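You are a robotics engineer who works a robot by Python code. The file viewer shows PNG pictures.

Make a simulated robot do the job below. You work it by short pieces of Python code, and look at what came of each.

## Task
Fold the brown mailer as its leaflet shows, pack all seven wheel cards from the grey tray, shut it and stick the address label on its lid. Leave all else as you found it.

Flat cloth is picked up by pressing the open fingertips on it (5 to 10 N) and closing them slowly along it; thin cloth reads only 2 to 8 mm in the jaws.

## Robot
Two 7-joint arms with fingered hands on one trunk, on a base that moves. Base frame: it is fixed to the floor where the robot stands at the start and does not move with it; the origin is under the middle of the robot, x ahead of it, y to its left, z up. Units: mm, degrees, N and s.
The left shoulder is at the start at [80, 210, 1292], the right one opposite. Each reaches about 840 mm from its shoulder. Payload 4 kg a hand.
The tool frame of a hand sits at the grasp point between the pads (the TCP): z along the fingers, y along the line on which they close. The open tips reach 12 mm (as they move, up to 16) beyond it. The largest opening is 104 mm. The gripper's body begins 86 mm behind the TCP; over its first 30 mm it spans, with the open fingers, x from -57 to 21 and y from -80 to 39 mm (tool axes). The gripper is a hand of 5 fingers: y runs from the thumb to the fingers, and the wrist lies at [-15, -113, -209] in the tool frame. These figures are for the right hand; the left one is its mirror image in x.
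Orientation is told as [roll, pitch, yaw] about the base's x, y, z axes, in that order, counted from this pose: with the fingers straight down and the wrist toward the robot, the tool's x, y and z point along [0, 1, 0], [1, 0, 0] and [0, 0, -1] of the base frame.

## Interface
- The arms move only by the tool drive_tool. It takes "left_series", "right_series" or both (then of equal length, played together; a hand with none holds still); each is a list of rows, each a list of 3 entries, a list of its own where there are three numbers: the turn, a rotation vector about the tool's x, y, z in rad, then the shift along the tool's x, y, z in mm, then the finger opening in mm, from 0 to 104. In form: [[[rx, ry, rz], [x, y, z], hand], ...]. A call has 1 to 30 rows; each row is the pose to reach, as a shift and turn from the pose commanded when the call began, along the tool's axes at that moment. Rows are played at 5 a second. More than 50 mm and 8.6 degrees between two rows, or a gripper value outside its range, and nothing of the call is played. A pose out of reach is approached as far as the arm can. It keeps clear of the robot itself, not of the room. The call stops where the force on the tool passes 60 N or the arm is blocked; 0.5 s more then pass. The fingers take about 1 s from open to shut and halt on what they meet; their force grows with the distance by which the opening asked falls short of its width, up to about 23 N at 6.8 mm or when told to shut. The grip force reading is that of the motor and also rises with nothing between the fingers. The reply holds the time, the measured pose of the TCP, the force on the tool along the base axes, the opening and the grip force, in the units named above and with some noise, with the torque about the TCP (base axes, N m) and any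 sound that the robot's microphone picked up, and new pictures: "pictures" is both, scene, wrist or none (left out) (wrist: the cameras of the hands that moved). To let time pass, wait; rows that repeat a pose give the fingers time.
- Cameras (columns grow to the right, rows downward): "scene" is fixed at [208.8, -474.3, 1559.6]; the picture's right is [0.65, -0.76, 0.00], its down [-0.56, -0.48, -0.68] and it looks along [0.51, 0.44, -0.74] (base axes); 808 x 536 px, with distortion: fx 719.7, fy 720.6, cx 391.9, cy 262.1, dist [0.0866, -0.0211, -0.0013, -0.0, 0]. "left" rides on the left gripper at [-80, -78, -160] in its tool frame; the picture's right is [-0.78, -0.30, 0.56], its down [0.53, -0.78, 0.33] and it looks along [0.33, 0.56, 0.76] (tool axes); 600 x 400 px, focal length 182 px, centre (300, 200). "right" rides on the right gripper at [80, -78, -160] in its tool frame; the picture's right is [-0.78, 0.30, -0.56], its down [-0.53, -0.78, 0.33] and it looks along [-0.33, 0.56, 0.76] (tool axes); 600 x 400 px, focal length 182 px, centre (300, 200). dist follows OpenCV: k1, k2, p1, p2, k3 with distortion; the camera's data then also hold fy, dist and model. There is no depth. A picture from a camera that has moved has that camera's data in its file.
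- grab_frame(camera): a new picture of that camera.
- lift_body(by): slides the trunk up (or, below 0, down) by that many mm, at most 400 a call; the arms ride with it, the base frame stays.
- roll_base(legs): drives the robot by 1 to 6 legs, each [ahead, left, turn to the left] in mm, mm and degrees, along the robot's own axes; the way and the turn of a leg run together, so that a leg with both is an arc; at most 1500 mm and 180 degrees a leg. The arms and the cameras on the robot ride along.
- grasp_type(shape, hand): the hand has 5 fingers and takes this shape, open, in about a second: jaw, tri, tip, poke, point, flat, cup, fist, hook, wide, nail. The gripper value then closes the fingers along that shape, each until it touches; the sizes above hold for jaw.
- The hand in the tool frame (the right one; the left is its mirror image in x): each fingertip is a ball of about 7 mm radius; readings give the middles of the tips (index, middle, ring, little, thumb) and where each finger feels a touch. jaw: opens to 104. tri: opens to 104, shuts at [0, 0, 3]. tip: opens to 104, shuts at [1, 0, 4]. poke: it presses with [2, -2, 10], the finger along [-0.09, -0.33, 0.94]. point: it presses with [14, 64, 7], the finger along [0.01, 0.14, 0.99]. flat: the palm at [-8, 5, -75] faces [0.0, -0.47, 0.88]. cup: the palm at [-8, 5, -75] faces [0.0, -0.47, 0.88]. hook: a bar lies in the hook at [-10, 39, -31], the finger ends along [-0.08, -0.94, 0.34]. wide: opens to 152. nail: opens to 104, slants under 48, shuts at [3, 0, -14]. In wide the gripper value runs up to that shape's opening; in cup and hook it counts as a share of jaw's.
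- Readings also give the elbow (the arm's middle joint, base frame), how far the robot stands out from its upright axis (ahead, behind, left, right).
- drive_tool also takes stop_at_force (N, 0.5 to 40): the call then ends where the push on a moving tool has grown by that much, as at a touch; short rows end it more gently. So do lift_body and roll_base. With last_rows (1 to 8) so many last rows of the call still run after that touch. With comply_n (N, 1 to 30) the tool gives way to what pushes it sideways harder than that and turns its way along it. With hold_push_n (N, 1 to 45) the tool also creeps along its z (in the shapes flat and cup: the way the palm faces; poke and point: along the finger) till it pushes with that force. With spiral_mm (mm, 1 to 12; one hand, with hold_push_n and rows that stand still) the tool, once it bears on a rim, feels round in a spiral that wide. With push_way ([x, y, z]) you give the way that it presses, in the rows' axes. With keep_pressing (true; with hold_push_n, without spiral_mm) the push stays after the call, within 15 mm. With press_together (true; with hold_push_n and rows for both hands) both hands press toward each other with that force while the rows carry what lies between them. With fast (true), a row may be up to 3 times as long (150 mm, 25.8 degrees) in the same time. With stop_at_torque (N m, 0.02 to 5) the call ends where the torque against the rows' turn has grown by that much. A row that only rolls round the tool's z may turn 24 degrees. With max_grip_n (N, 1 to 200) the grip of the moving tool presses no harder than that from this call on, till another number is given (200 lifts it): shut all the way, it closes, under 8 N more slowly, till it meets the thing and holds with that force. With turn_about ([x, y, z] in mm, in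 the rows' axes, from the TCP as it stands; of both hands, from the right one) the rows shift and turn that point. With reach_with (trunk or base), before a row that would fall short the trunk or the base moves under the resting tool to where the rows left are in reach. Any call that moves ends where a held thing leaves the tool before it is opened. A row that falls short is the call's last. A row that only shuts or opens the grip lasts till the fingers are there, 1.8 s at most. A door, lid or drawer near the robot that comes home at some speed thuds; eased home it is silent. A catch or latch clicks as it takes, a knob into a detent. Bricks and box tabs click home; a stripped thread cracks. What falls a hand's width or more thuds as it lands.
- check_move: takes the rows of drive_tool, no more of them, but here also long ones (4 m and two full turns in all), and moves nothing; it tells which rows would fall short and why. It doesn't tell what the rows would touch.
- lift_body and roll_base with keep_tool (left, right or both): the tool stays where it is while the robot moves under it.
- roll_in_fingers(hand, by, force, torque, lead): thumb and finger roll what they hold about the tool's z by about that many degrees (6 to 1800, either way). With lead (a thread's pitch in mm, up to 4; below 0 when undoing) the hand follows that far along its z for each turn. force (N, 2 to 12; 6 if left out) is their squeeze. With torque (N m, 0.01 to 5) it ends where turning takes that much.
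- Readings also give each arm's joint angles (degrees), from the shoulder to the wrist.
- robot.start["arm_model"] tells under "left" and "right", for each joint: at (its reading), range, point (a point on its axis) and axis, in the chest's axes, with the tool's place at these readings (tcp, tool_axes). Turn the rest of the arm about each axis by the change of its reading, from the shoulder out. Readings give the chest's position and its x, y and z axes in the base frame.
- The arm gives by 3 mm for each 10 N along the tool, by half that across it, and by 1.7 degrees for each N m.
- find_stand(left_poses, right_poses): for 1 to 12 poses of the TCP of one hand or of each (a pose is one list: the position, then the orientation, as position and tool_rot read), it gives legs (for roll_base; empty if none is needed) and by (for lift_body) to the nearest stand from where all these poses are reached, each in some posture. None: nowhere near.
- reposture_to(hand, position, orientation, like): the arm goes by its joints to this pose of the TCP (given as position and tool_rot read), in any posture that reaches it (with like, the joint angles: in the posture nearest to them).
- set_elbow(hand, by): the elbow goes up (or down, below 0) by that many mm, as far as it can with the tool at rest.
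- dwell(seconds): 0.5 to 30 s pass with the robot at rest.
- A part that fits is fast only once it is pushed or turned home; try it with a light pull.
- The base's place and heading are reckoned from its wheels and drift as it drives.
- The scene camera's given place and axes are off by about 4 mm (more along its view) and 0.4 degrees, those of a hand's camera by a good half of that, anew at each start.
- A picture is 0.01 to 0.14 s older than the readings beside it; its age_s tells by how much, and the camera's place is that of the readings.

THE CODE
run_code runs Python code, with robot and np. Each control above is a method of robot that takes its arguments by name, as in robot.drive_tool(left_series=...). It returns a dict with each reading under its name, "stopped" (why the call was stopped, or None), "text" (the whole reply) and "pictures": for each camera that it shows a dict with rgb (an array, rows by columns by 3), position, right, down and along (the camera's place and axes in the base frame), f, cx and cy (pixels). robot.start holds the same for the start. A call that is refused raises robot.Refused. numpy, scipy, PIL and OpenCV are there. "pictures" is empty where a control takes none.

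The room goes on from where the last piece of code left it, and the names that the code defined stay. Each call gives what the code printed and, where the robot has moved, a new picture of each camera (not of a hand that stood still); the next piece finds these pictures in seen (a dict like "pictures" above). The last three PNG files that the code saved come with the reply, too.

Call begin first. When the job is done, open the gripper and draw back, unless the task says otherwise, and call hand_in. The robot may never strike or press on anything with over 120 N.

Request:
begin()

```text
The code runs in /workdir/runs/start0.
time: 0.0
left_position: [453.8, 161.1, 1082.4]
left_tool_rot: [0.0, 0.1, 0.0]
left_contact_force: [-1.1, 0.4, -0.5]
left_wrist_torque: [0.02, -0.02, -0.02]
left_gripper_width: 104.1
left_finger_force: 0.1
left_shape: jaw
left_fingertips: [[-5.9, 57.2, 2.6], [10.7, 59.1, 3.5], [28.5, 59.5, 0.1], [42.8, 57.4, -18.7], [-0.2, -59.1, 1.8]]
left_joint angles: [-3.9, 29.4, -4.1, 121.1, -3.2, -113.6, 5.9]
left_elbow: [212.0, 205.9, 1023.8]
right_position: [353.7, -240.3, 1057.2]
right_tool_rot: [-0.1, 0.0, -0.1]
right_contact_force: [1.4, -0.7, -0.4]
right_wrist_torque: [0.01, -0.01, 0.01]
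right_gripper_width: 103.6
right_finger_force: 0.0
right_shape: jaw
right_fingertips: [[6.2, 57.6, 2.5], [-11.3, 58.8, 4.1], [-28.0, 58.3, 0.3], [-42.5, 57.5, -19.0], [-0.4, -59.4, 1.8]]
right_joint angles: [6.1, 11.2, 10.5, 140.3, 9.0, -115.2, -10.5]
right_elbow: [117.3, -213.6, 994.0]
trunk travel left (down, up): [-667.0, 173.0]
robot x, y, heading: [-0.2, -1.4, -0.1]
stands out: [530.0, 270.0, 279.0, 303.0]
chest position: [3.7, 0.2, 1291.0]
chest axes: [[1.0, 0.0, -0.0019], [0.0, 1.0, 0.0002], [0.0019, -0.0002, 1.0]]
at 0 s; pictures: scene, right, left
```

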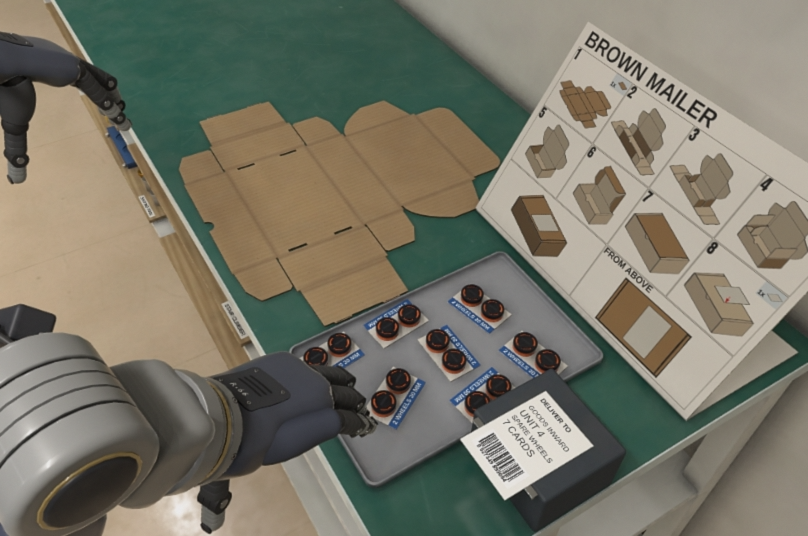

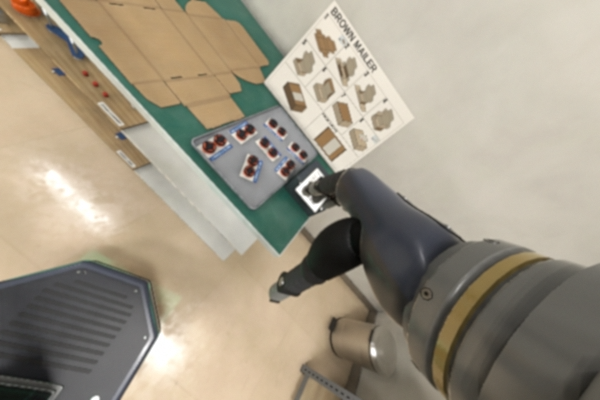

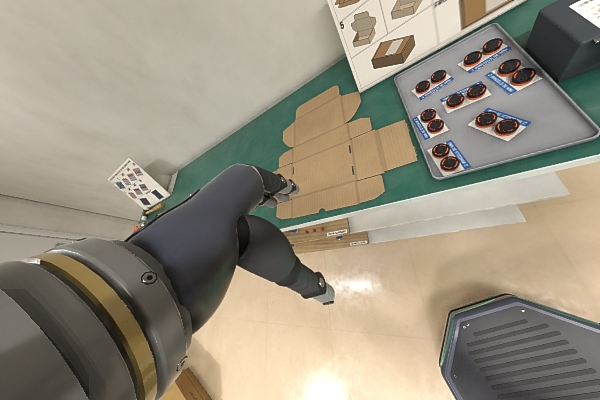

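```python
import numpy as np, cv2
from PIL import Image
print(robot.start.keys())
p=robot.start['pictures']
for k,v in p.items():
    print(k,{a:(b if a!='rgb' else b.shape) for a,b in v.items()})
print(robot.start['arm_model'])
def crop(img,box,s,name):
    x0,y0,x1,y1=box
    im=cv2.resize(img[y0:y1,x0:x1],None,fx=s,fy=s,interpolation=cv2.INTER_CUBIC)
    Image.fromarray(im).save(name)
crop(p['scene']['rgb'],(470,10,808,430),3.5,'a.png')
crop(p['scene']['rgb'],(160,80,520,340),4,'b.png')
```

```text
dict_keys(['stopped', 'text', 'time', 'left_position', 'left_tool_rot', 'left_contact_force', 'left_wrist_torque', 'left_gripper_width', 'left_finger_force', 'left_shape', 'left_fingertips', 'left_joint angles', 'left_elbow', 'right_position', 'right_tool_rot', 'right_contact_force', 'right_wrist_torque', 'right_gripper_width', 'right_finger_force', 'right_shape', 'right_fingertips', 'right_joint angles', 'right_elbow', 'trunk travel left (down, up)', 'robot x, y, heading', 'stands out', 'chest position', 'chest axes', 'pictures', 'arm_model'])
scene {'position': array([ 208.8, -474.3, 1559.6]), 'right': array([ 0.6505, -0.7595,  0.    ]), 'down': array([-0.56  , -0.4796, -0.6755]), 'along': array([ 0.5131,  0.4394, -0.7374]), 'f': 719.7, 'cx': 391.9, 'cy': 262.1, 'fy': 720.6, 'dist': array([ 0.0866, -0.0211, -0.0013, -0.    ,  0.    ]), 'model': 'radial', 'age_s': 0.027, 'rgb': (536, 808, 3)}
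right {'position': array([ 276.5, -159.1, 1216.1]), 'right': array([ 0.2955, -0.7766,  0.5564]), 'down': array([-0.7779, -0.5337, -0.3318]), 'along': array([ 0.5546, -0.3348, -0.7618]), 'f': 182.3, 'cx': 300.0, 'cy': 200.0, 'age_s': 0.024, 'rgb': (400, 600, 3)}
left {'position': array([ 376.1,   79.8, 1242.5]), 'right': array([-0.2967, -0.7758, -0.557 ]), 'down': array([-0.7774,  0.5349, -0.3309]), 'along': array([ 0.5546,  0.3348, -0.7618]), 'f': 182.3, 'cx': 300.0, 'cy': 200.0, 'age_s': 0.013, 'rgb': (400, 600, 3)}
{'left': {'at': [-3.91, 29.36, -4.1, 121.1, -3.16, -113.64, 5.93], 'range': [[-107.0, 107.0], [-66.0, 124.0], [-147.0, 147.0], [2.0, 147.0], [-164.0, 164.0], [-115.0, 115.0], [-172.0, 172.0]], 'point': [[77.4, 210.2, 70.2], [77.5, 210.2, 0.2], [121.7, 207.2, -78.1], [207.6, 202.7, -270.8], [236.7, 195.6, -177.4], [335.5, 176.3, 0.0], [377.7, 176.3, -55.8]], 'axis': [[-0.0019, 0.0002, 1.0], [-0.0682, -0.9977, 0.0], [-0.4908, 0.0336, 0.8706], [-0.1302, -0.9909, -0.0351], [-0.4841, 0.0944, -0.8699], [-0.0823, -0.9947, -0.0622], [-0.6039, 0.0001, 0.797]], 'slides': [False, False, False, False, False, False, False], 'tcp': [449.5, 161.3, -208.9], 'tool_axes': [[-0.0001, 1.0, -0.0002], [1.0, 0.0001, 0.0027], [0.0027, -0.0002, -1.0]]}, 'right': {'at': [6.1, 11.18, 10.47, 140.29, 8.95, -115.25, -10.46], 'range': [[-107.0, 107.0], [-66.0, 124.0], [-147.0, 147.0], [2.0, 147.0], [-164.0, 164.0], [-115.0, 115.0], [-172.0, 172.0]], 'point': [[77.4, -209.8, 70.3], [77.5, -209.8, 0.3], [95.1, -211.7, -88.0], [117.1, -210.4, -297.8], [143.5, -221.6, -204.0], [235.4, -255.2, -25.0], [277.7, -255.3, -80.8]], 'axis': [[0.0019, -0.0002, -1.0], [-0.1063, -0.9943, 0.0], [0.1946, -0.0208, -0.9807], [-0.2817, -0.9589, -0.0356], [0.4506, -0.1649, 0.8774], [-0.1464, -0.9831, -0.1096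], [0.6043, -0.0012, -0.7967]], 'slides': [False, False, False, False, False, False, False], 'tcp': [349.5, -240.4, -233.9], 'tool_axes': [[0.0018, 1.0, -0.0001], [1.0, -0.0018, 0.0032], [0.0032, -0.0001, -1.0]]}}
at 0 s; pictures: a.png, b.png
```

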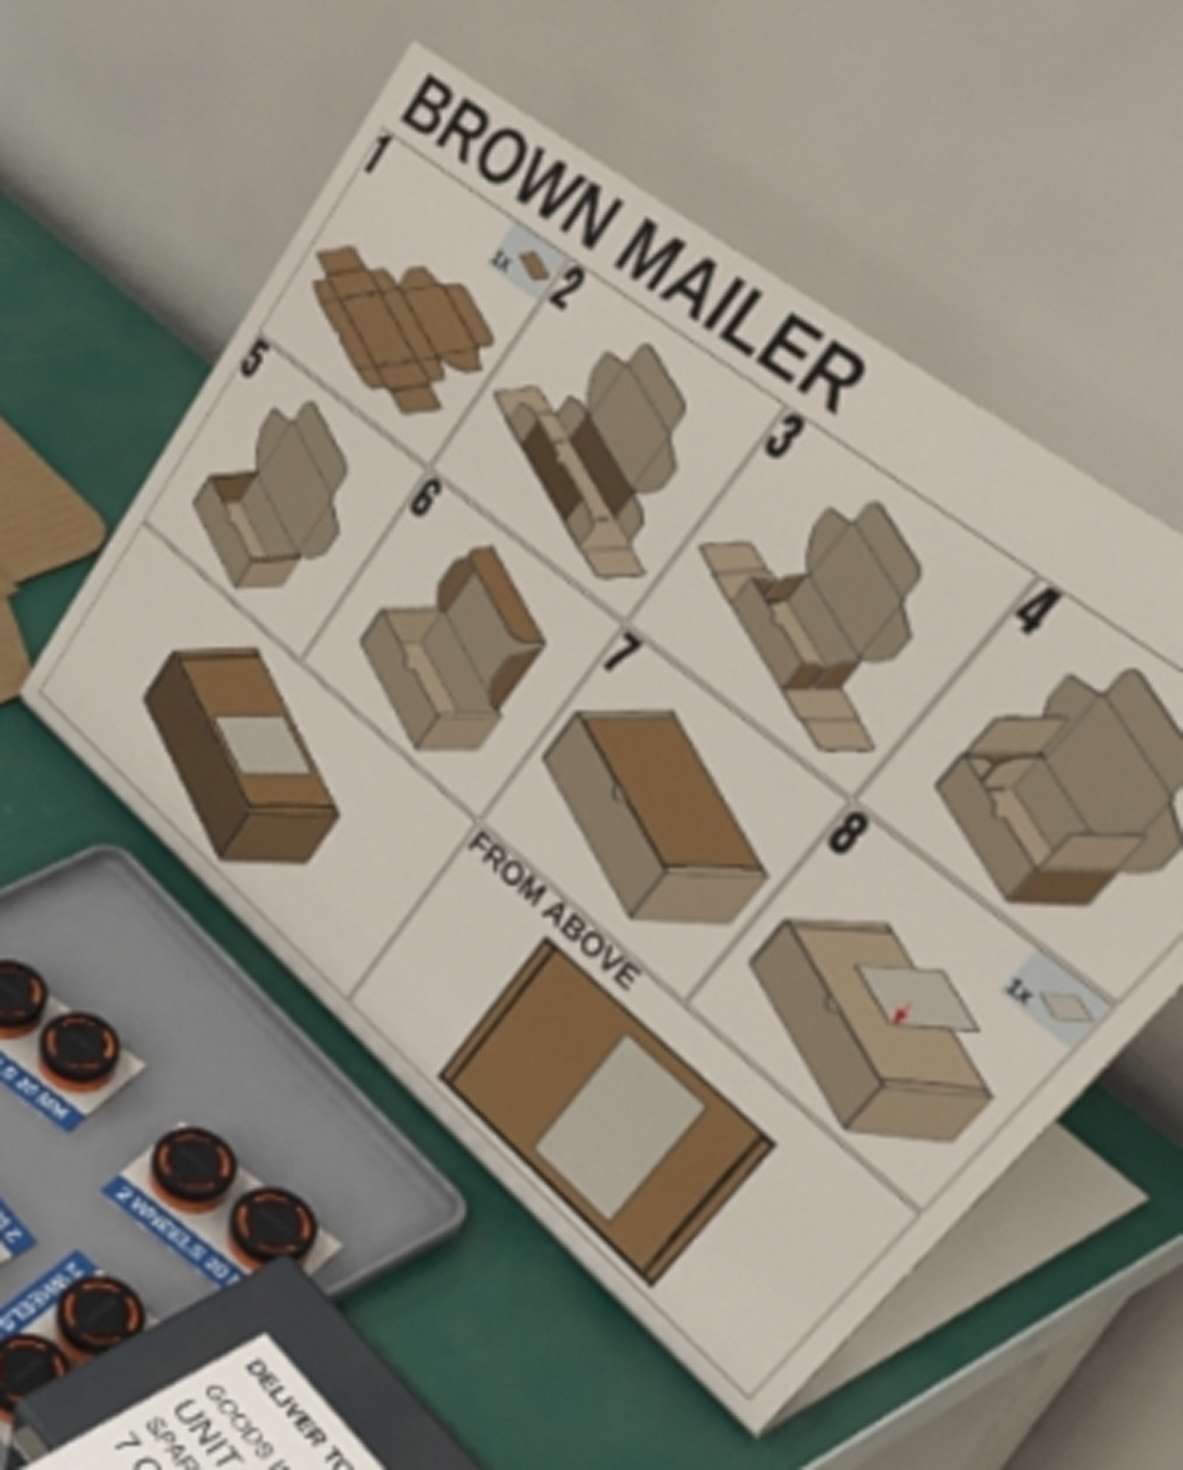

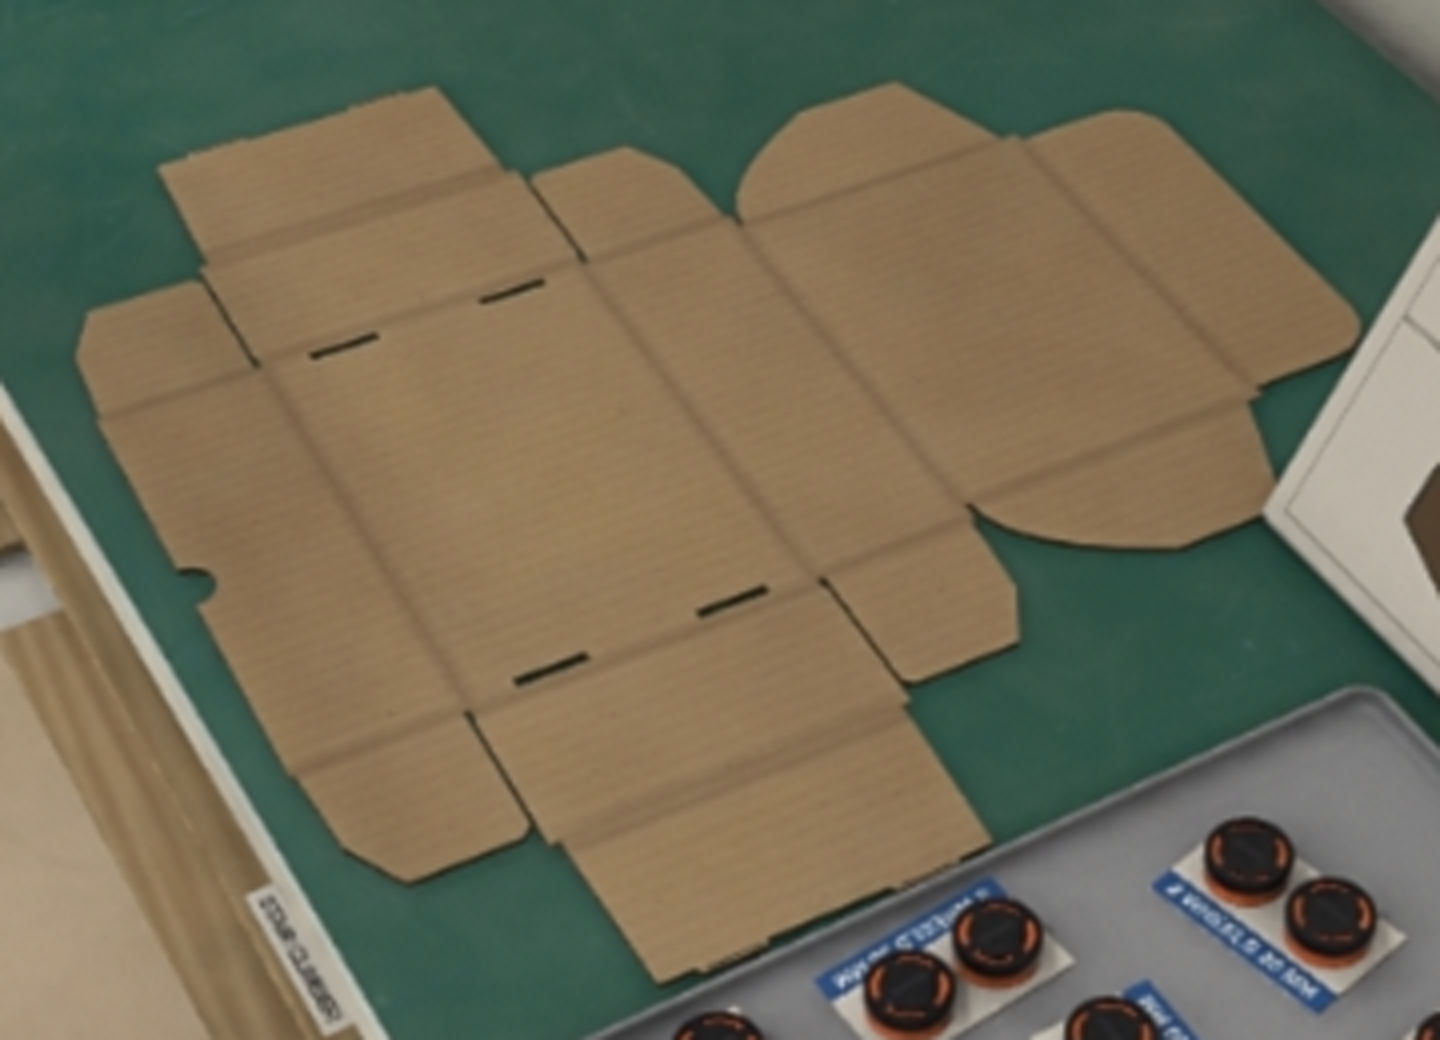

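```python
from scipy.spatial.transform import Rotation as Rot
def Kd(c):
    K=np.array([[c['f'],0,c['cx']],[0,c.get('fy',c['f']),c['cy']],[0,0,1.]])
    d=np.array(c.get('dist',np.zeros(5)),float)
    return K,d
def Rc(c): return np.array([c['right'],c['down'],c['along']],float)
def proj(c,P):
    P=np.atleast_2d(np.array(P,float))
    Q=(P-np.array(c['position']))@Rc(c).T
    K,d=Kd(c)
    x=Q[:,0]/Q[:,2];y=Q[:,1]/Q[:,2]
    r2=x*x+y*y
    k=1+d[0]*r2+d[1]*r2*r2+d[4]*r2**3
    xd=x*k+2*d[2]*x*y+d[3]*(r2+2*x*x)
    yd=y*k+d[2]*(r2+2*y*y)+2*d[3]*x*y
    o=np.stack([K[0,0]*xd+K[0,2],K[1,1]*yd+K[1,2]],1)
    o[Q[:,2]<=0]=-1e4
    return o
def ray(c,uv):
    K,d=Kd(c)
    n=cv2.undistortPoints(np.array([[uv]],float),K,d)[0,0]
    v=np.array([n[0],n[1],1])@Rc(c)
    return np.array(c['position'],float),v/np.linalg.norm(v)
def onz(c,uv,z):
    o,v=ray(c,uv); return o+v*(z-o[2])/v[2]
def tri(*obs):
    A=np.zeros((3,3));b=np.zeros(3)
    rs=[ray(c,uv) for c,uv in obs]
    for o,v in rs:
        M=np.eye(3)-np.outer(v,v);A+=M;b+=M@o
    P=np.linalg.solve(A,b)
    return P,[round(float(np.linalg.norm(np.cross(P-o,v))),1) for o,v in rs]
def rect(c,z,xr,yr,s=2,grid=50,name=None):
    # top view: up = +x, right = -y
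    xs=np.arange(xr[1],xr[0],-1/s);ys=np.arange(yr[1],yr[0],-1/s)
    X,Y=np.meshgrid(xs,ys,indexing='ij')
    uv=proj(c,np.stack([X.ravel(),Y.ravel(),np.full(X.size,z)],1)).reshape(X.shape+(2,)).astype(np.float32)
    im=cv2.remap(c['rgb'],uv[...,0],uv[...,1],cv2.INTER_CUBIC)
    if grid:
        im=im.copy();ov=im.copy()
        for x in range(int(np.ceil(xr[0]/grid)*grid),int(xr[1])+1,grid):
            r=int(round((xr[1]-x)*s));cv2.line(ov,(0,r),(im.shape[1],r),(255,255,0),1)
        for y in range(int(np.ceil(yr[0]/grid)*grid),int(yr[1])+1,grid):
            r=int(round((yr[1]-y)*s));cv2.line(ov,(r,0),(r,im.shape[0]),(255,255,0),1)
        im=cv2.addWeighted(im,0.7,ov,0.3,0)
        for x in range(int(np.ceil(xr[0]/grid)*grid),int(xr[1])+1,grid):
            r=int(round((xr[1]-x)*s));cv2.putText(im,str(x),(2,r-2),0,0.45,(255,255,255),1)
        for y in range(int(np.ceil(yr[0]/grid)*grid),int(yr[1])+1,grid):
            r=int(round((yr[1]-y)*s));cv2.putText(im,str(y),(r+2,14),0,0.45,(255,255,255),1)
    if name: Image.fromarray(im).save(name)
    return im
P0=robot.start['pictures']
crop(P0['left']['rgb'],(260,60,460,230),6,'a.png')
crop(P0['right']['rgb'],(60,0,360,230),4,'b.png')
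```

```text
at 0 s; pictures: a.png, b.png
```

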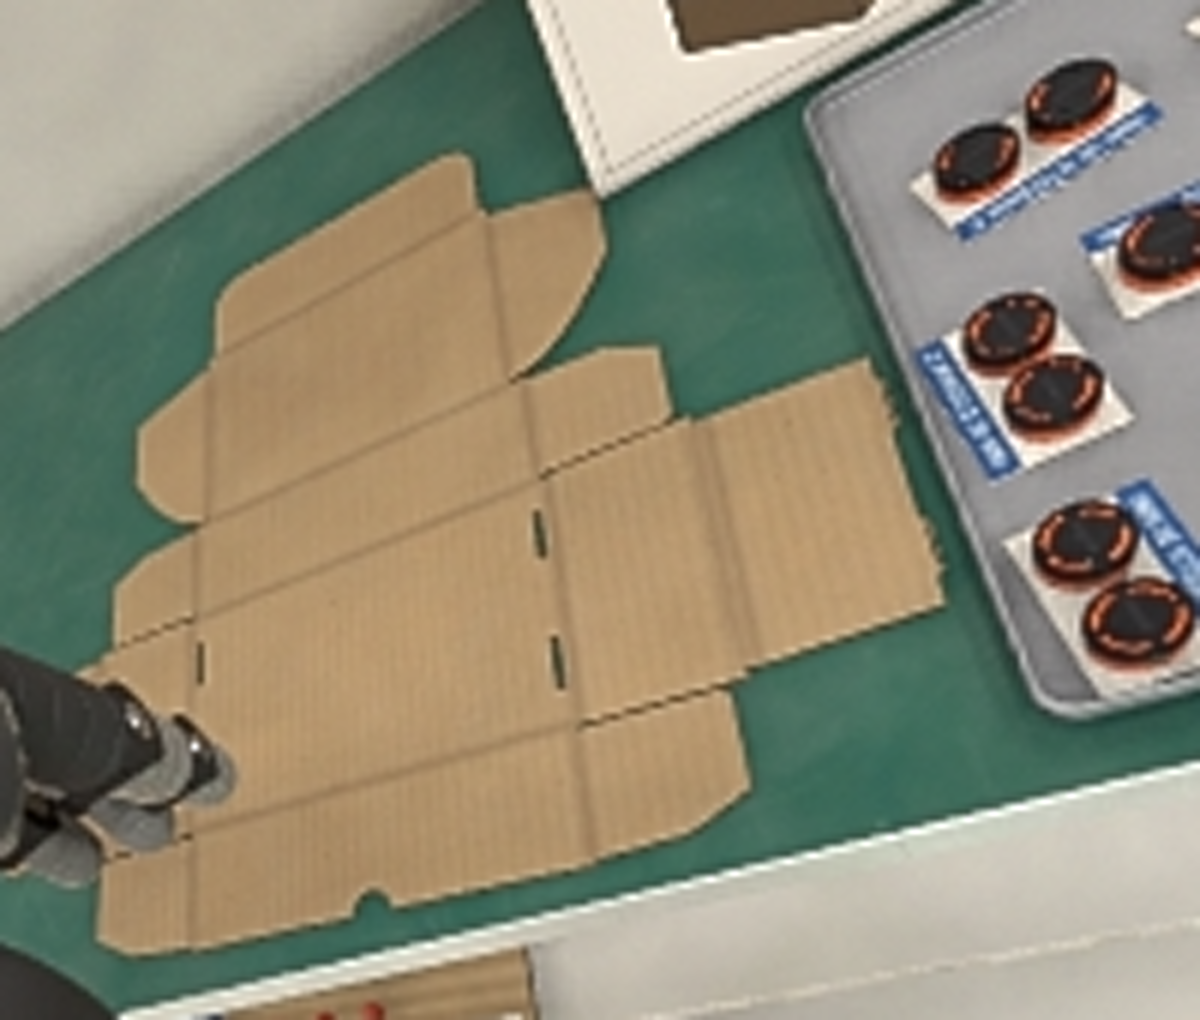

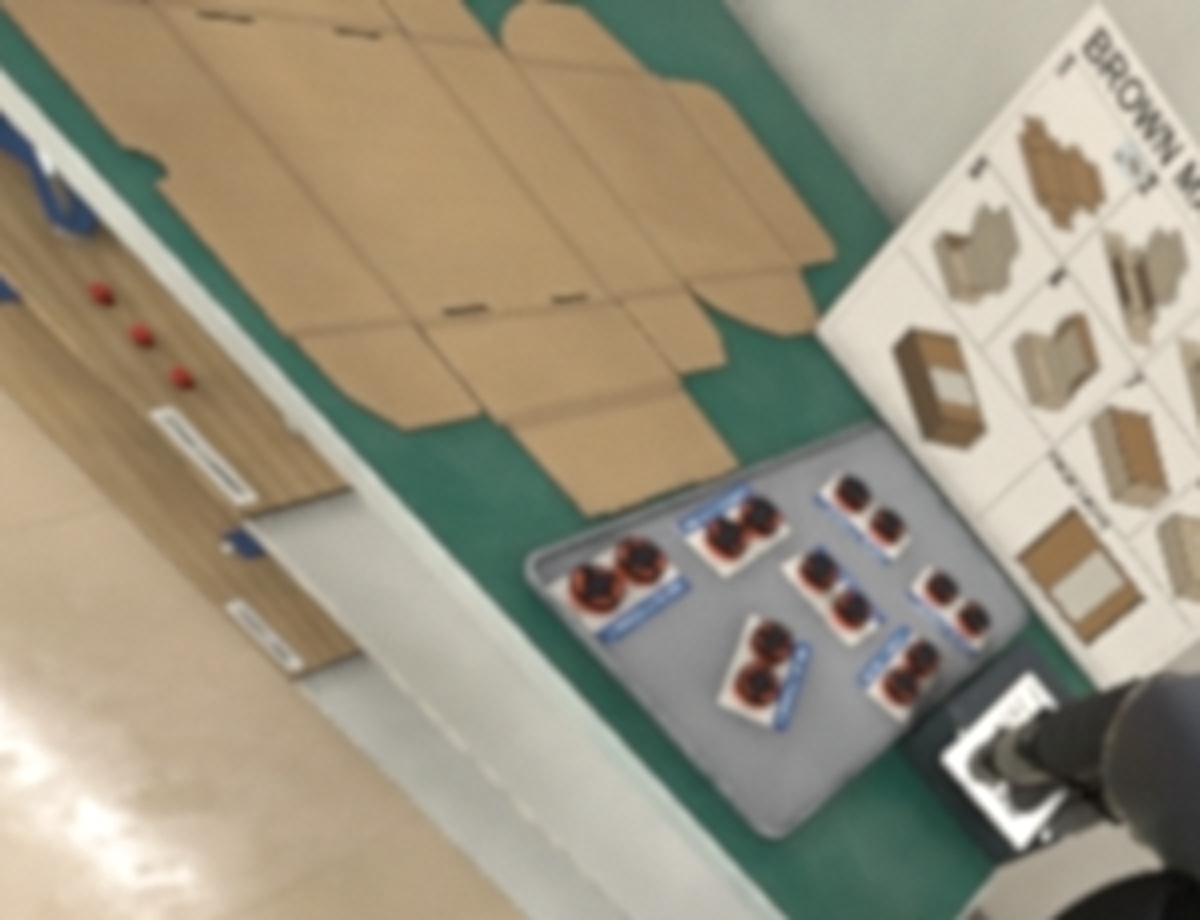

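```python
S=P0['scene'];L=P0['left'];Rr=P0['right']
def cs(u,v,x0,y0,s): return ((u+0.5)/s-0.5+x0,(v+0.5)/s-0.5+y0)
pts=[((551,668),(558,662),(465,310)),((732,601),(540,533),(569,299)),((512,291),(200,664),(357,34)),((468,712),(581,726),(416,322)),((660,981),(943,603),(590,515)),((409,882),(750,790),(405,430))]
for a,b,c in pts:
    print(tri((S,cs(*a,160,80,4)),(L,cs(*b,260,60,6)),(Rr,cs(*c,60,0,4))))
```

```text
(array([666.21382368,  90.10375411, 812.64886295]), [4.3, 4.8, 4.9])
(array([732.74985082,  64.57980949, 812.9103018 ]), [3.8, 5.4, 5.0])
(array([802.88104453, 251.25482678, 813.45885557]), [4.8, 4.7, 6.5])
(array([632.18536167,  96.52114672, 813.52297333]), [4.5, 3.8, 4.4])
(array([591.86148885, -35.8271748 , 811.26922309]), [4.1, 4.3, 3.4])
(array([567.64217194,  57.16096424, 809.67464294]), [4.5, 3.9, 4.1])
at 0 s; pictures: none, as the robot has not moved
```

```python
rect(S,812,(450,1150),(-500,500),1.5,name='a.png')
rect(L,812,(450,1150),(-500,500),1.5,name='b.png');
```

```text
at 0 s; pictures: a.png, b.png
```

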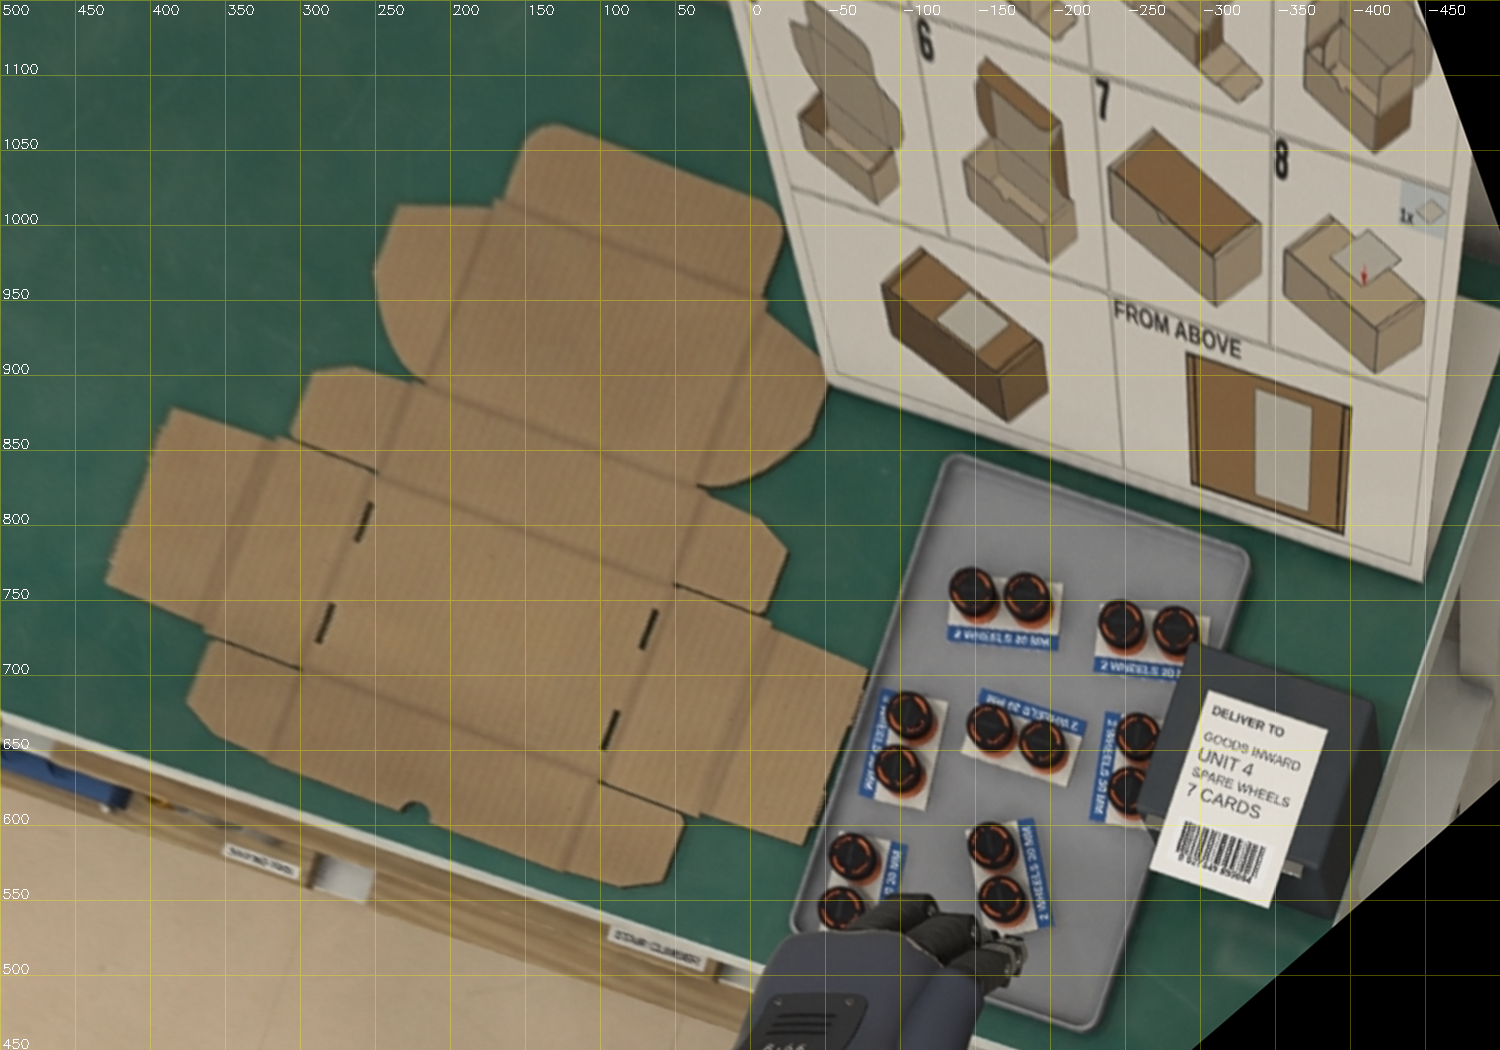

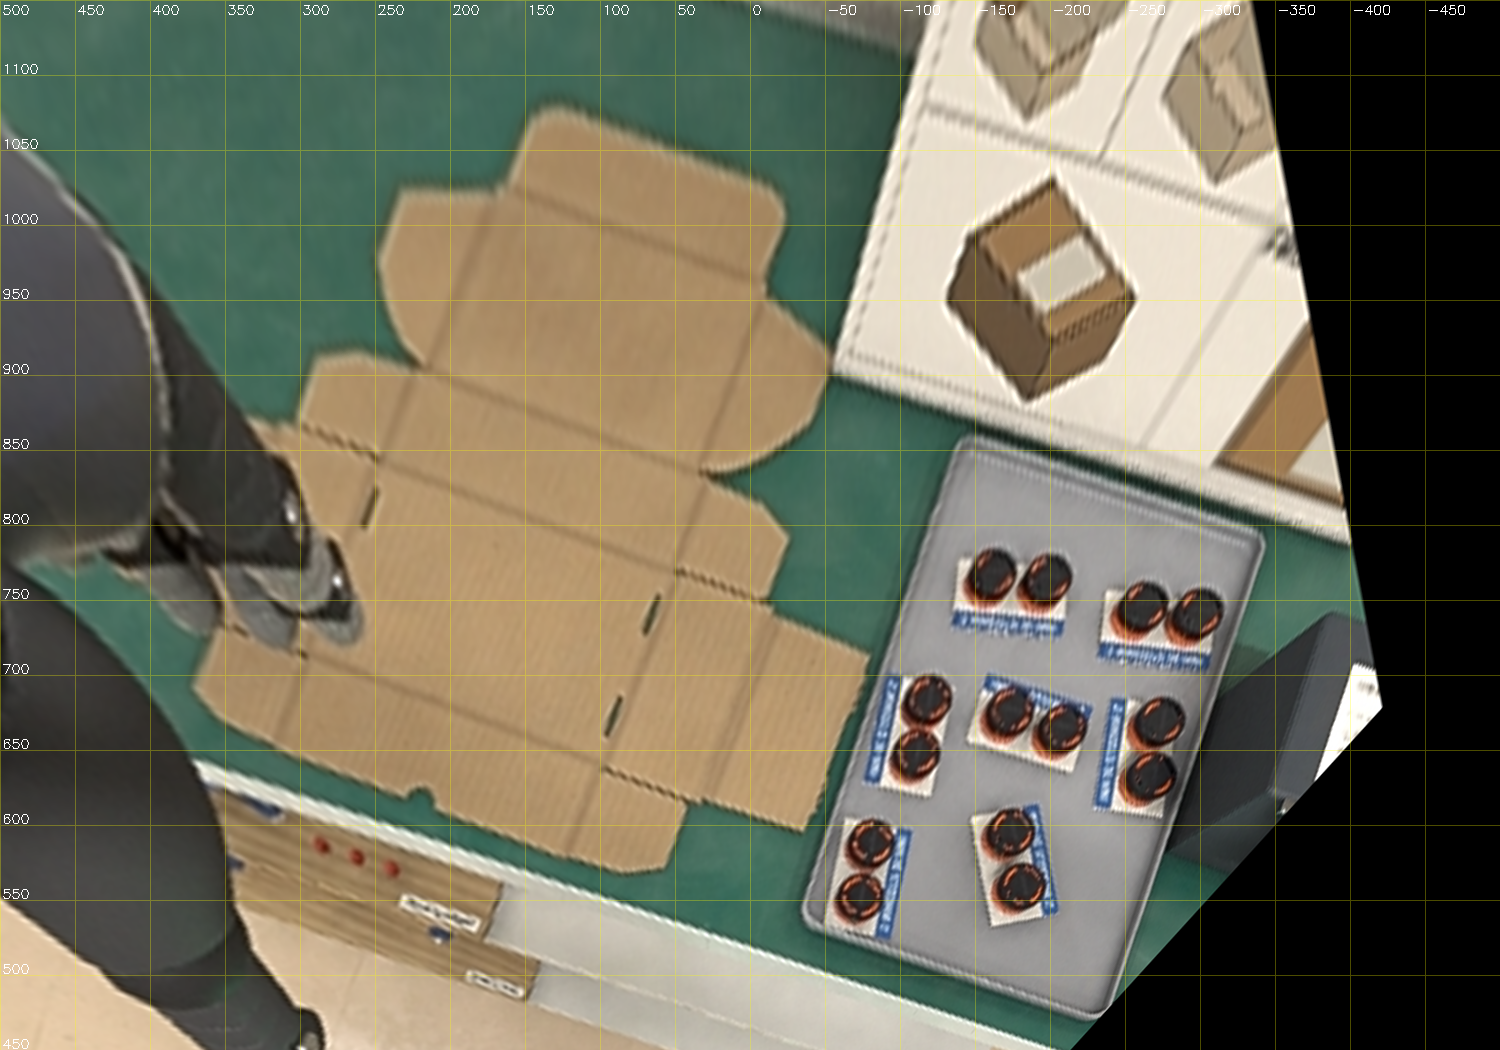

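```python
print(tri((L,(510,293)),(Rr,(95,261))),tri((L,(448,313)),(Rr,(148,279))),tri((L,(440,372)),(Rr,(160,330))))
for z in (200,250,300):
    print(z,[onz(L,uv,z).round() for uv in [(510,293),(448,313),(440,372),(598,312)]],[onz(Rr,uv,z).round() for uv in [(95,261),(148,279),(160,330),(2,283)]])
# leaflet
A=onz(S,cs(20,692,470,10,3.5),812);B=onz(S,cs(757,1438,470,10,3.5),812)
C,e=tri((S,cs(413,40,470,10,3.5)),(Rr,cs(1098,3,60,0,4)))
print(A,B,C,e)
def rectp(c,O,u,v,w,h,s,name=None):
    U,V=np.meshgrid(np.arange(0,w,1/s),np.arange(h,0,-1/s))
    P=O+U.reshape(-1,1)*u+V.reshape(-1,1)*v
    uv=proj(c,P).reshape(U.shape+(2,)).astype(np.float32)
    im=cv2.remap(c['rgb'],uv[...,0],uv[...,1],cv2.INTER_CUBIC)
    if name: Image.fromarray(im).save(name)
    return im
u=(B-A)/np.linalg.norm(B-A);v=C-A;v-=u*(v@u);h=np.linalg.norm(v);v/=h
print(np.linalg.norm(B-A),h,v)
rectp(S,A,u,v,np.linalg.norm(B-A),h,3.5,'a.png');
```

```text
(array([283.63272382, -25.58826535, 638.93485115]), [22.3, 22.3]) (array([ 209.79045496,   31.14248258, -435.11717626]), [97.2, 97.2]) (array([ 471.01259702,  -62.87145135, 1909.81699662]), [90.9, 90.9])
200 [array([ 254., -110.,  200.]), array([253., 107., 200.]), array([ 94., 249., 200.]), array([ 149., -256.,  200.])] [array([251.,  85., 200.]), array([255., -99., 200.]), array([ 115., -244.,  200.]), array([119., 227., 200.])]
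250 [array([ 260., -101.,  250.]), array([258., 105., 250.]), array([107., 241., 250.]), array([ 160., -240.,  250.])] [array([252.,  73., 250.]), array([ 256., -102.,  250.]), array([ 123., -240.,  250.]), array([127., 208., 250.])]
300 [array([266., -92., 300.]), array([264., 104., 300.]), array([121., 233., 300.]), array([ 171., -224.,  300.])] [array([253.,  61., 300.]), array([ 257., -105.,  300.]), array([ 131., -236.,  300.]), array([134., 189., 300.])]
[896.09562549 -51.74763989 812.        ] [ 761.50577641 -448.63597206  812.        ] [1039.52708729 -101.71671631 1065.46731123] [4.2, 4.2]
419.0880285619261 295.4887223893475 [ 0.48677276 -0.16507079  0.85779014]
at 0 s; pictures: a.png
```

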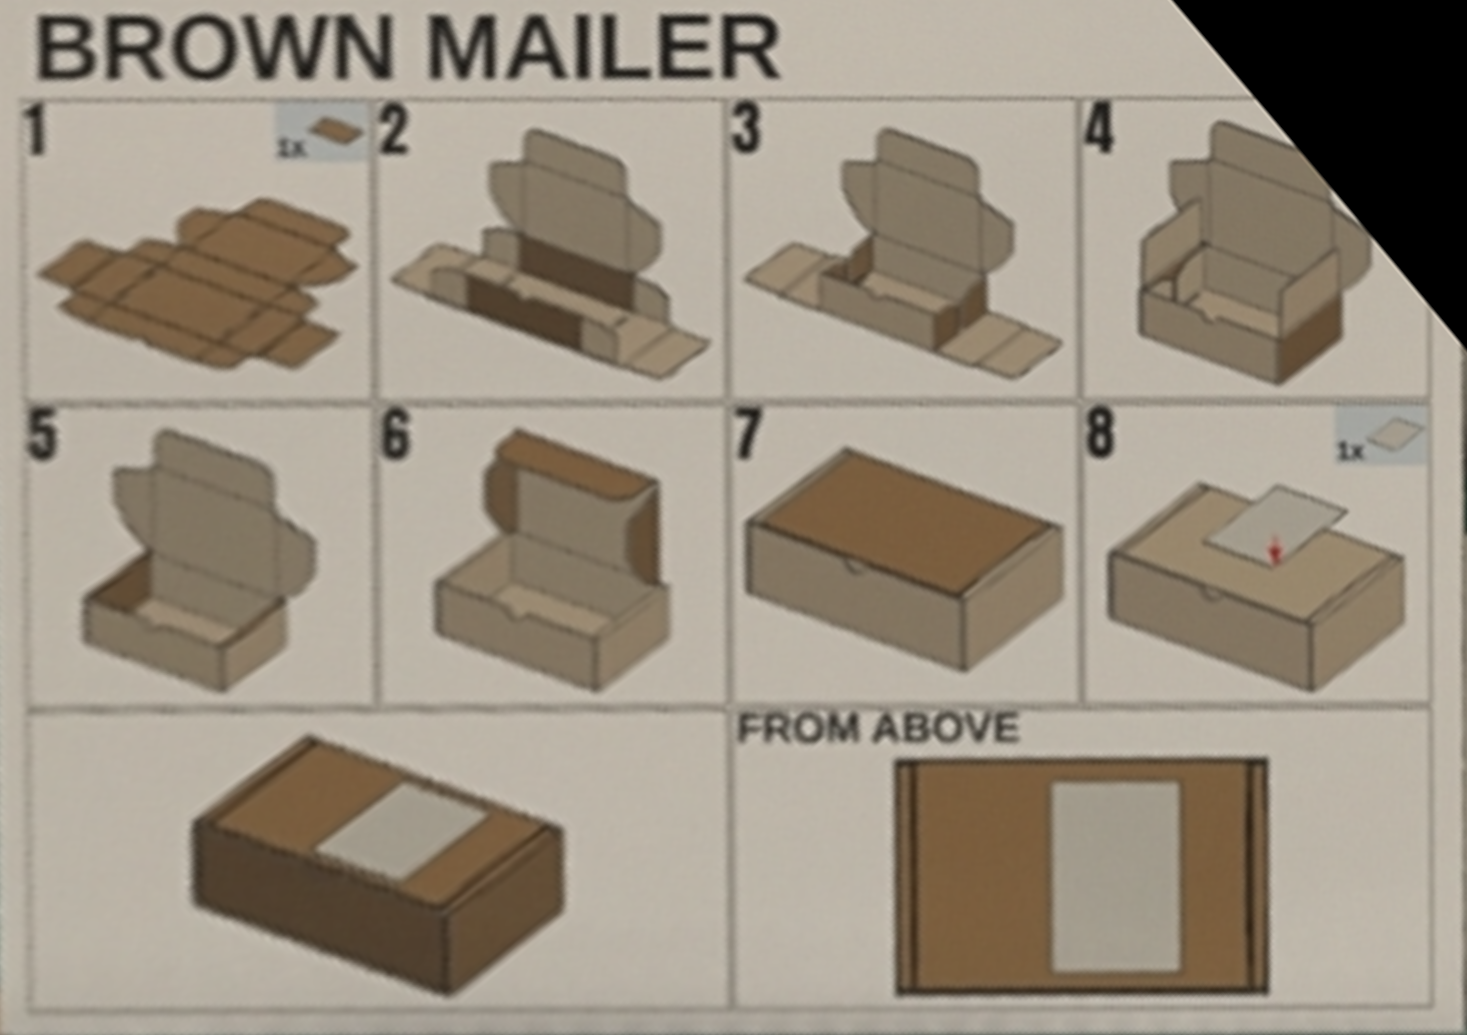

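```python
print(onz(L,(190,375),0).round(),onz(L,(210,399),0).round(),onz(Rr,(333,350),0).round(),onz(Rr,(305,370),0).round())
rect(L,0,(-800,1800),(-1000,2000),0.4,grid=200,name='a.png')
R0=np.array([[0,1,0],[1,0,0],[0,0,-1.]]).T
def rpy2R(o): return Rot.from_euler('xyz',o,degrees=True).as_matrix()@R0
def R2rpy(R): return Rot.from_matrix(R@R0.T).as_euler('xyz',degrees=True)
E1=onz(S,(60,0),812);E2=onz(S,(370,535),812);print(E1,E2,np.degrees(np.arctan2(*(E1-E2)[:2])))
print(robot.start['text'])
```

```text
[ 355. 2280.    0.] [ 160. 1987.    0.] [  235. -1350.     0.] [   89. -1142.     0.]
[837.39896212 950.78015823 812.        ] [ 422.84214758 -261.10222344  812.        ] 18.884626026850935
time: 0.0
left_position: [453.8, 161.1, 1082.4]
left_tool_rot: [0.0, 0.1, 0.0]
left_contact_force: [-1.1, 0.4, -0.5]
left_wrist_torque: [0.02, -0.02, -0.02]
left_gripper_width: 104.1
left_finger_force: 0.1
left_shape: jaw
left_fingertips: [[-5.9, 57.2, 2.6], [10.7, 59.1, 3.5], [28.5, 59.5, 0.1], [42.8, 57.4, -18.7], [-0.2, -59.1, 1.8]]
left_joint angles: [-3.9, 29.4, -4.1, 121.1, -3.2, -113.6, 5.9]
left_elbow: [212.0, 205.9, 1023.8]
right_position: [353.7, -240.3, 1057.2]
right_tool_rot: [-0.1, 0.0, -0.1]
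right_contact_force: [1.4, -0.7, -0.4]
right_wrist_torque: [0.01, -0.01, 0.01]
right_gripper_width: 103.6
right_finger_force: 0.0
right_shape: jaw
right_fingertips: [[6.2, 57.6, 2.5], [-11.3, 58.8, 4.1], [-28.0, 58.3, 0.3], [-42.5, 57.5, -19.0], [-0.4, -59.4, 1.8]]
right_joint angles: [6.1, 11.2, 10.5, 140.3, 9.0, -115.2, -10.5]
right_elbow: [117.3, -213.6, 994.0]
trunk travel left (down, up): [-667.0, 173.0]
robot x, y, heading: [-0.2, -1.4, -0.1]
stands out: [530.0, 270.0, 279.0, 303.0]
chest position: [3.7, 0.2, 1291.0]
chest axes: [[1.0, 0.0, -0.0019], [0.0, 1.0, 0.0002], [0.0019, -0.0002, 1.0]]
at 0 s; pictures: a.png
```

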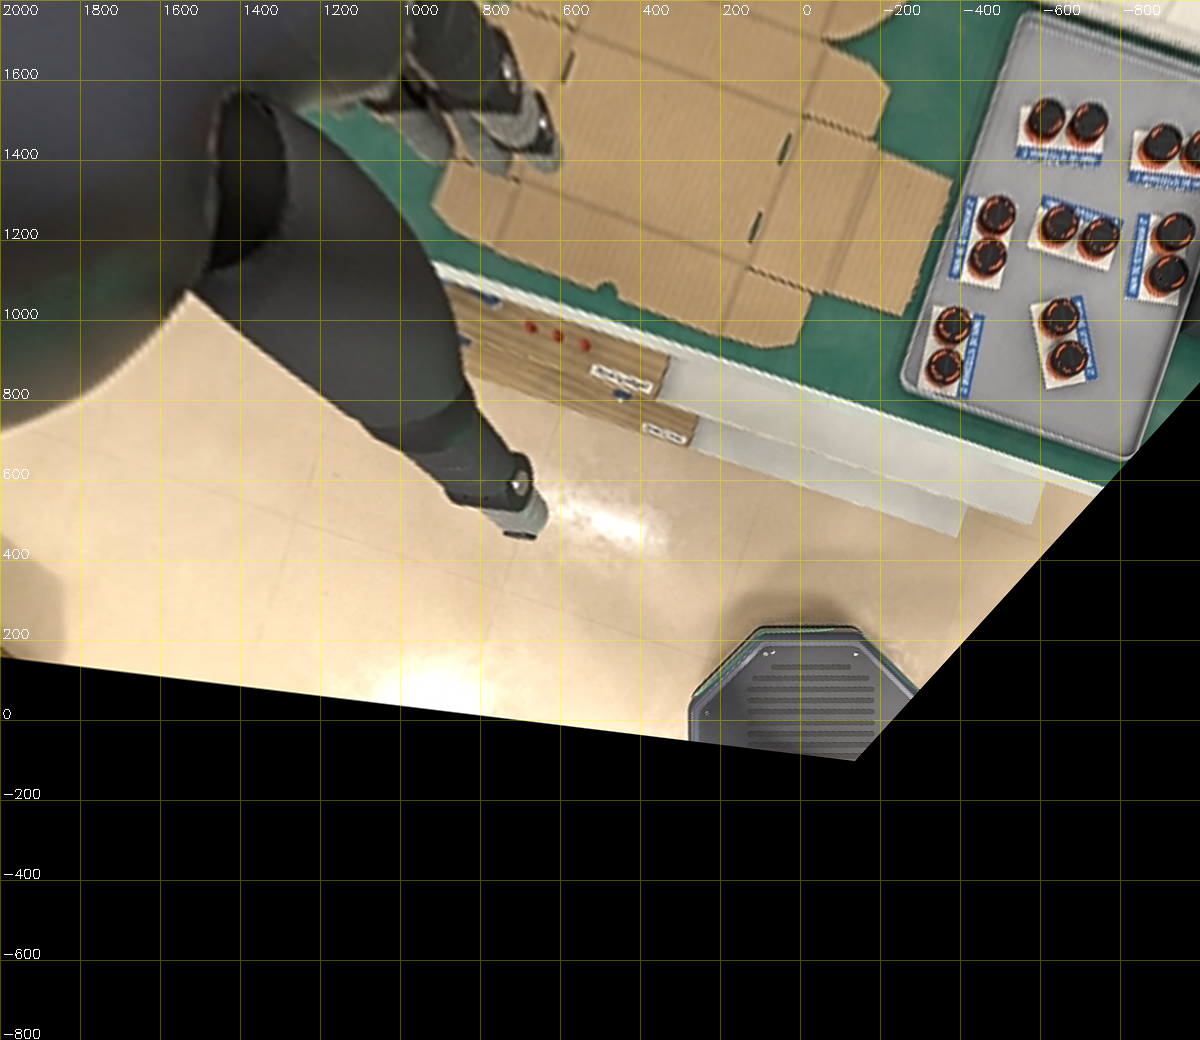

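```python
src=r'''
import numpy as np, cv2, time
from PIL import Image
from scipy.spatial.transform import Rotation as Rot, Slerp
from scipy.optimize import least_squares
np.set_printoptions(precision=1,suppress=True,linewidth=170)
TH=-18.9
def Rx(d): return Rot.from_euler('x',d,degrees=True).as_matrix()
def Ry(d): return Rot.from_euler('y',d,degrees=True).as_matrix()
def Rz(d): return Rot.from_euler('z',d,degrees=True).as_matrix()
RW=Rz(TH)   # work -> base
def w2b(p): return np.array(p,float)@RW.T
def b2w(p): return np.array(p,float)@RW
AM=robot.start['arm_model']
def rotm(ax,a):
    x,y,z=ax;c=np.cos(a);s=np.sin(a);C=1-c
    return np.array([[c+x*x*C,x*y*C-z*s,x*z*C+y*s],[y*x*C+z*s,c+y*y*C,y*z*C-x*s],[z*x*C-y*s,z*y*C+x*s,c+z*z*C]])
AMn={h:dict(at=np.array(m['at']),pt=np.array(m['point']),ax=np.array(m['axis'])/np.linalg.norm(m['axis'],axis=1)[:,None],tcp=np.array(m['tcp']),R=Rot.from_matrix(np.array(m['tool_axes']).T).as_matrix(),rg=np.array(m['range'])) for h,m in AM.items()}
def fk(h,q,full=False):
    m=AMn[h];R=np.eye(3);t=np.zeros(3);P=[];A=[]
    for i in range(7):
        P.append(R@m['pt'][i]+t);A.append(R@m['ax'][i])
        r=rotm(m['ax'][i],np.radians(q[i]-m['at'][i]))
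        t=t+R@(m['pt'][i]-r@m['pt'][i]);R=R@r
    if full: return R@m['tcp']+t,R@m['R'],np.array(P),np.array(A)
    return R@m['tcp']+t,R@m['R']
def ikc(h,p,R,q0,it=60):
    m=AMn[h];q=np.array(q0,float);lo=m['rg'][:,0]+1;hi=m['rg'][:,1]-1
    for k in range(it):
        pp,RR,P,A=fk(h,q,True)
        e=np.r_[p-pp,200*Rot.from_matrix(R@RR.T).as_rotvec()]
        if np.linalg.norm(e)<0.3: break
        J=np.vstack([np.cross(A,pp-P).T,200*A.T])
        free=np.ones(7,bool)
        for _ in range(3):
            Jf=J*free
            dq=np.degrees(Jf.T@np.linalg.solve(Jf@Jf.T+400*np.eye(6),e))
            bad=((q<=lo)&(dq<0))|((q>=hi)&(dq>0))
            if not bad.any(): break
            free&=~bad
        n=np.abs(dq).max()
        if n>15: dq*=15/n
        q=np.clip(q+dq,lo,hi)
    return q,float(np.linalg.norm(e))
'''
open('lib1.py','w').write(src);exec(src)
for h in ('left','right'):
    q=robot.start[h+'_joint angles'];print(fk(h,q))
def reach(h,pw,ow,ra,rb,cz):
    p=np.array(pw,float)-[ra+3.7,rb,cz]
    best=None
    for q0 in (AMn[h]['at'],[0,40,30 if h=='left' else 30,90,0,-80,0],[0,40,-30,90,0,-80,0]):
        q,e=ikc(h,p,rpy2R(ow),q0)
        if best is None or e<best[1]-0.5: best=(q,e)
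    return best
for ra in (100,150,190):
  for cz in (1150,1290):
    print(ra,cz)
    for h,pw,ow in [('left',(520,400,820),(0,0,0)),('left',(640,400,820),(0,0,0)),('left',(800,400,820),(0,0,0)),('left',(950,400,820),(0,0,0)),('right',(640,160,820),(0,0,90)),('right',(640,160,820),(0,0,0)),('right',(500,400,820),(0,-45,0)),('right',(660,-150,920),(0,-60,0))]:
        q,e=reach(h,pw,ow,ra,380,cz);print('  ',h,pw,ow,q.round(),round(e))
```

```text
(array([ 449.8,  161.5, -208.6]), array([[-0.,  1.,  0.],
       [ 1.,  0.,  0.],
       [ 0.,  0., -1.]]))
(array([ 349.7, -240.4, -233.7]), array([[ 0.,  1.,  0.],
       [ 1., -0., -0.],
       [-0.,  0., -1.]]))
100 1150
   left (520, 400, 820) (0, 0, 0) [-23.  12. -17. 110. -19. -92.  34.] 0
   left (640, 400, 820) (0, 0, 0) [-18.  29. -12.  88. -12. -84.  28.] 0
   left (800, 400, 820) (0, 0, 0) [-16.  57.  -8.  41.  -8. -63.  24.] 0
   left (950, 400, 820) (0, 0, 0) [-15.  75.  -8.   3.  -8. -32.  25.] 70
   right (640, 160, 820) (0, 0, 90) [  15.   47.    0.   58.   38. -111.  -92.] 0
   right (640, 160, 820) (0, 0, 0) [  0.  22.   5.  97.   1. -82.  -5.] 0
   right (500, 400, 820) (0, -45, 0) [-10. -14. -46. 101. -90. -56.  83.] 0
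   right (660, -150, 920) (0, -60, 0) [ 34.  29.  33.  70.  80. -64. -88.] 0
100 1290
   left (520, 400, 820) (0, 0, 0) [-20.   1. -19.  92. -24. -65.  43.] 0
   left (640, 400, 820) (0, 0, 0) [-18.  21. -13.  70. -16. -60.  36.] 0
   left (800, 400, 820) (0, 0, 0) [-18.  59.  -9.   9. -12. -35.  33.] 0
   left (950, 400, 820) (0, 0, 0) [-14.  64. -11.   3. -14. -19.  35.] 109
   right (640, 160, 820) (0, 0, 90) [  14.   43.    3.   38.   33.  -92. -108.] 0
   right (640, 160, 820) (0, 0, 0) [ -0.  13.   5.  80.   3. -56.  -6.] 0
   right (500, 400, 820) (0, -45, 0) [  17.  -17.  -59.   71. -119.  -49.  119.] 0
   right (660, -150, 920) (0, -60, 0) [  39.   31.   35.   40.   89.  -68. -118.] 0
150 1150
   left (520, 400, 820) (0, 0, 0) [-25.   5. -21. 118. -24. -95.  38.] 0
   left (640, 400, 820) (0, 0, 0) [-20.  22. -14.  98. -14. -88.  30.] 0
   left (800, 400, 820) (0, 0, 0) [-17.  47.  -9.  59.  -8. -72.  25.] 0
   left (950, 400, 820) (0, 0, 0) [-16.  76.  -8.   3.  -8. -38.  25.] 32
   right (640, 160, 820) (0, 0, 90) [  22.   38.  -10.   73.   47. -114.  -86.] 0
   right (640, 160, 820) (0, 0, 0) [  0.  14.   5. 108.   2. -85.  -5.] 0
   right (500, 400, 820) (0, -45, 0) [  -4.  -26.  -52.  103. -103.  -54.   88.] 0
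   right (660, -150, 920) (0, -60, 0) [ 36.  25.  36.  77.  81. -70. -85.] 0
150 1290
   left (520, 400, 820) (0, 0, 0) [-21.  -7. -22.  99. -29. -66.  47.] 0
   left (640, 400, 820) (0, 0, 0) [-19.  13. -15.  81. -19. -63.  38.] 0
   left (800, 400, 820) (0, 0, 0) [-17.  43. -10.  39. -12. -48.  32.] 0
   left (950, 400, 820) (0, 0, 0) [-15.  63. -10.   3. -13. -22.  34.] 70
   right (640, 160, 820) (0, 0, 90) [  13.   32.    5.   55.   33.  -98. -106.] 0
   right (640, 160, 820) (0, 0, 0) [  0.   3.   5.  90.   3. -57.  -6.] 0
   right (500, 400, 820) (0, -45, 0) [ 66. -58. -27.  73. -56.  53.   2.] 0
   right (660, -150, 920) (0, -60, 0) [  40.   25.   38.   49.   88.  -73. -113.] 0
190 1150
   left (520, 400, 820) (0, 0, 0) [-28.  -0. -25. 123. -29. -97.  42.] 0
   left (640, 400, 820) (0, 0, 0) [-21.  16. -16. 105. -17. -91.  33.] 0
   left (800, 400, 820) (0, 0, 0) [-17.  40. -10.  71.  -9. -77.  26.] 0
   left (950, 400, 820) (0, 0, 0) [-17.  77.  -8.   3.  -7. -44.  25.] 4
   right (640, 160, 820) (0, 0, 90) [  34.   33.  -23.   84.   54. -114.  -81.] 0
   right (640, 160, 820) (0, 0, 0) [  0.   7.   6. 116.   3. -86.  -5.] 0
   right (500, 400, 820) (0, -45, 0) [  -4.  -34.  -53.  104. -112.  -56.   93.] 0
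   right (660, -150, 920) (0, -60, 0) [ 38.  21.  38.  81.  82. -75. -84.] 0
190 1290
   left (520, 400, 820) (0, 0, 0) [-21. -13. -25. 103. -33. -67.  51.] 0
   left (640, 400, 820) (0, 0, 0) [-19.   6. -17.  88. -21. -64.  41.] 0
   left (800, 400, 820) (0, 0, 0) [-17.  34. -11.  52. -13. -53.  33.] 0
   left (950, 400, 820) (0, 0, 0) [-17.  63. -10.   3. -13. -26.  34.] 40
   right (640, 160, 820) (0, 0, 90) [  13.   24.    8.   66.   32. -102. -106.] 0
   right (640, 160, 820) (0, 0, 0) [  0.  -4.   5.  97.   4. -56.  -6.] 0
   right (500, 400, 820) (0, -45, 0) [ 60. -59. -23.  74. -51.  56.  -0.] 0
   right (660, -150, 920) (0, -60, 0) [  41.   22.   41.   54.   87.  -78. -111.] 0
at 0 s; pictures: none, as the robot has not moved
```

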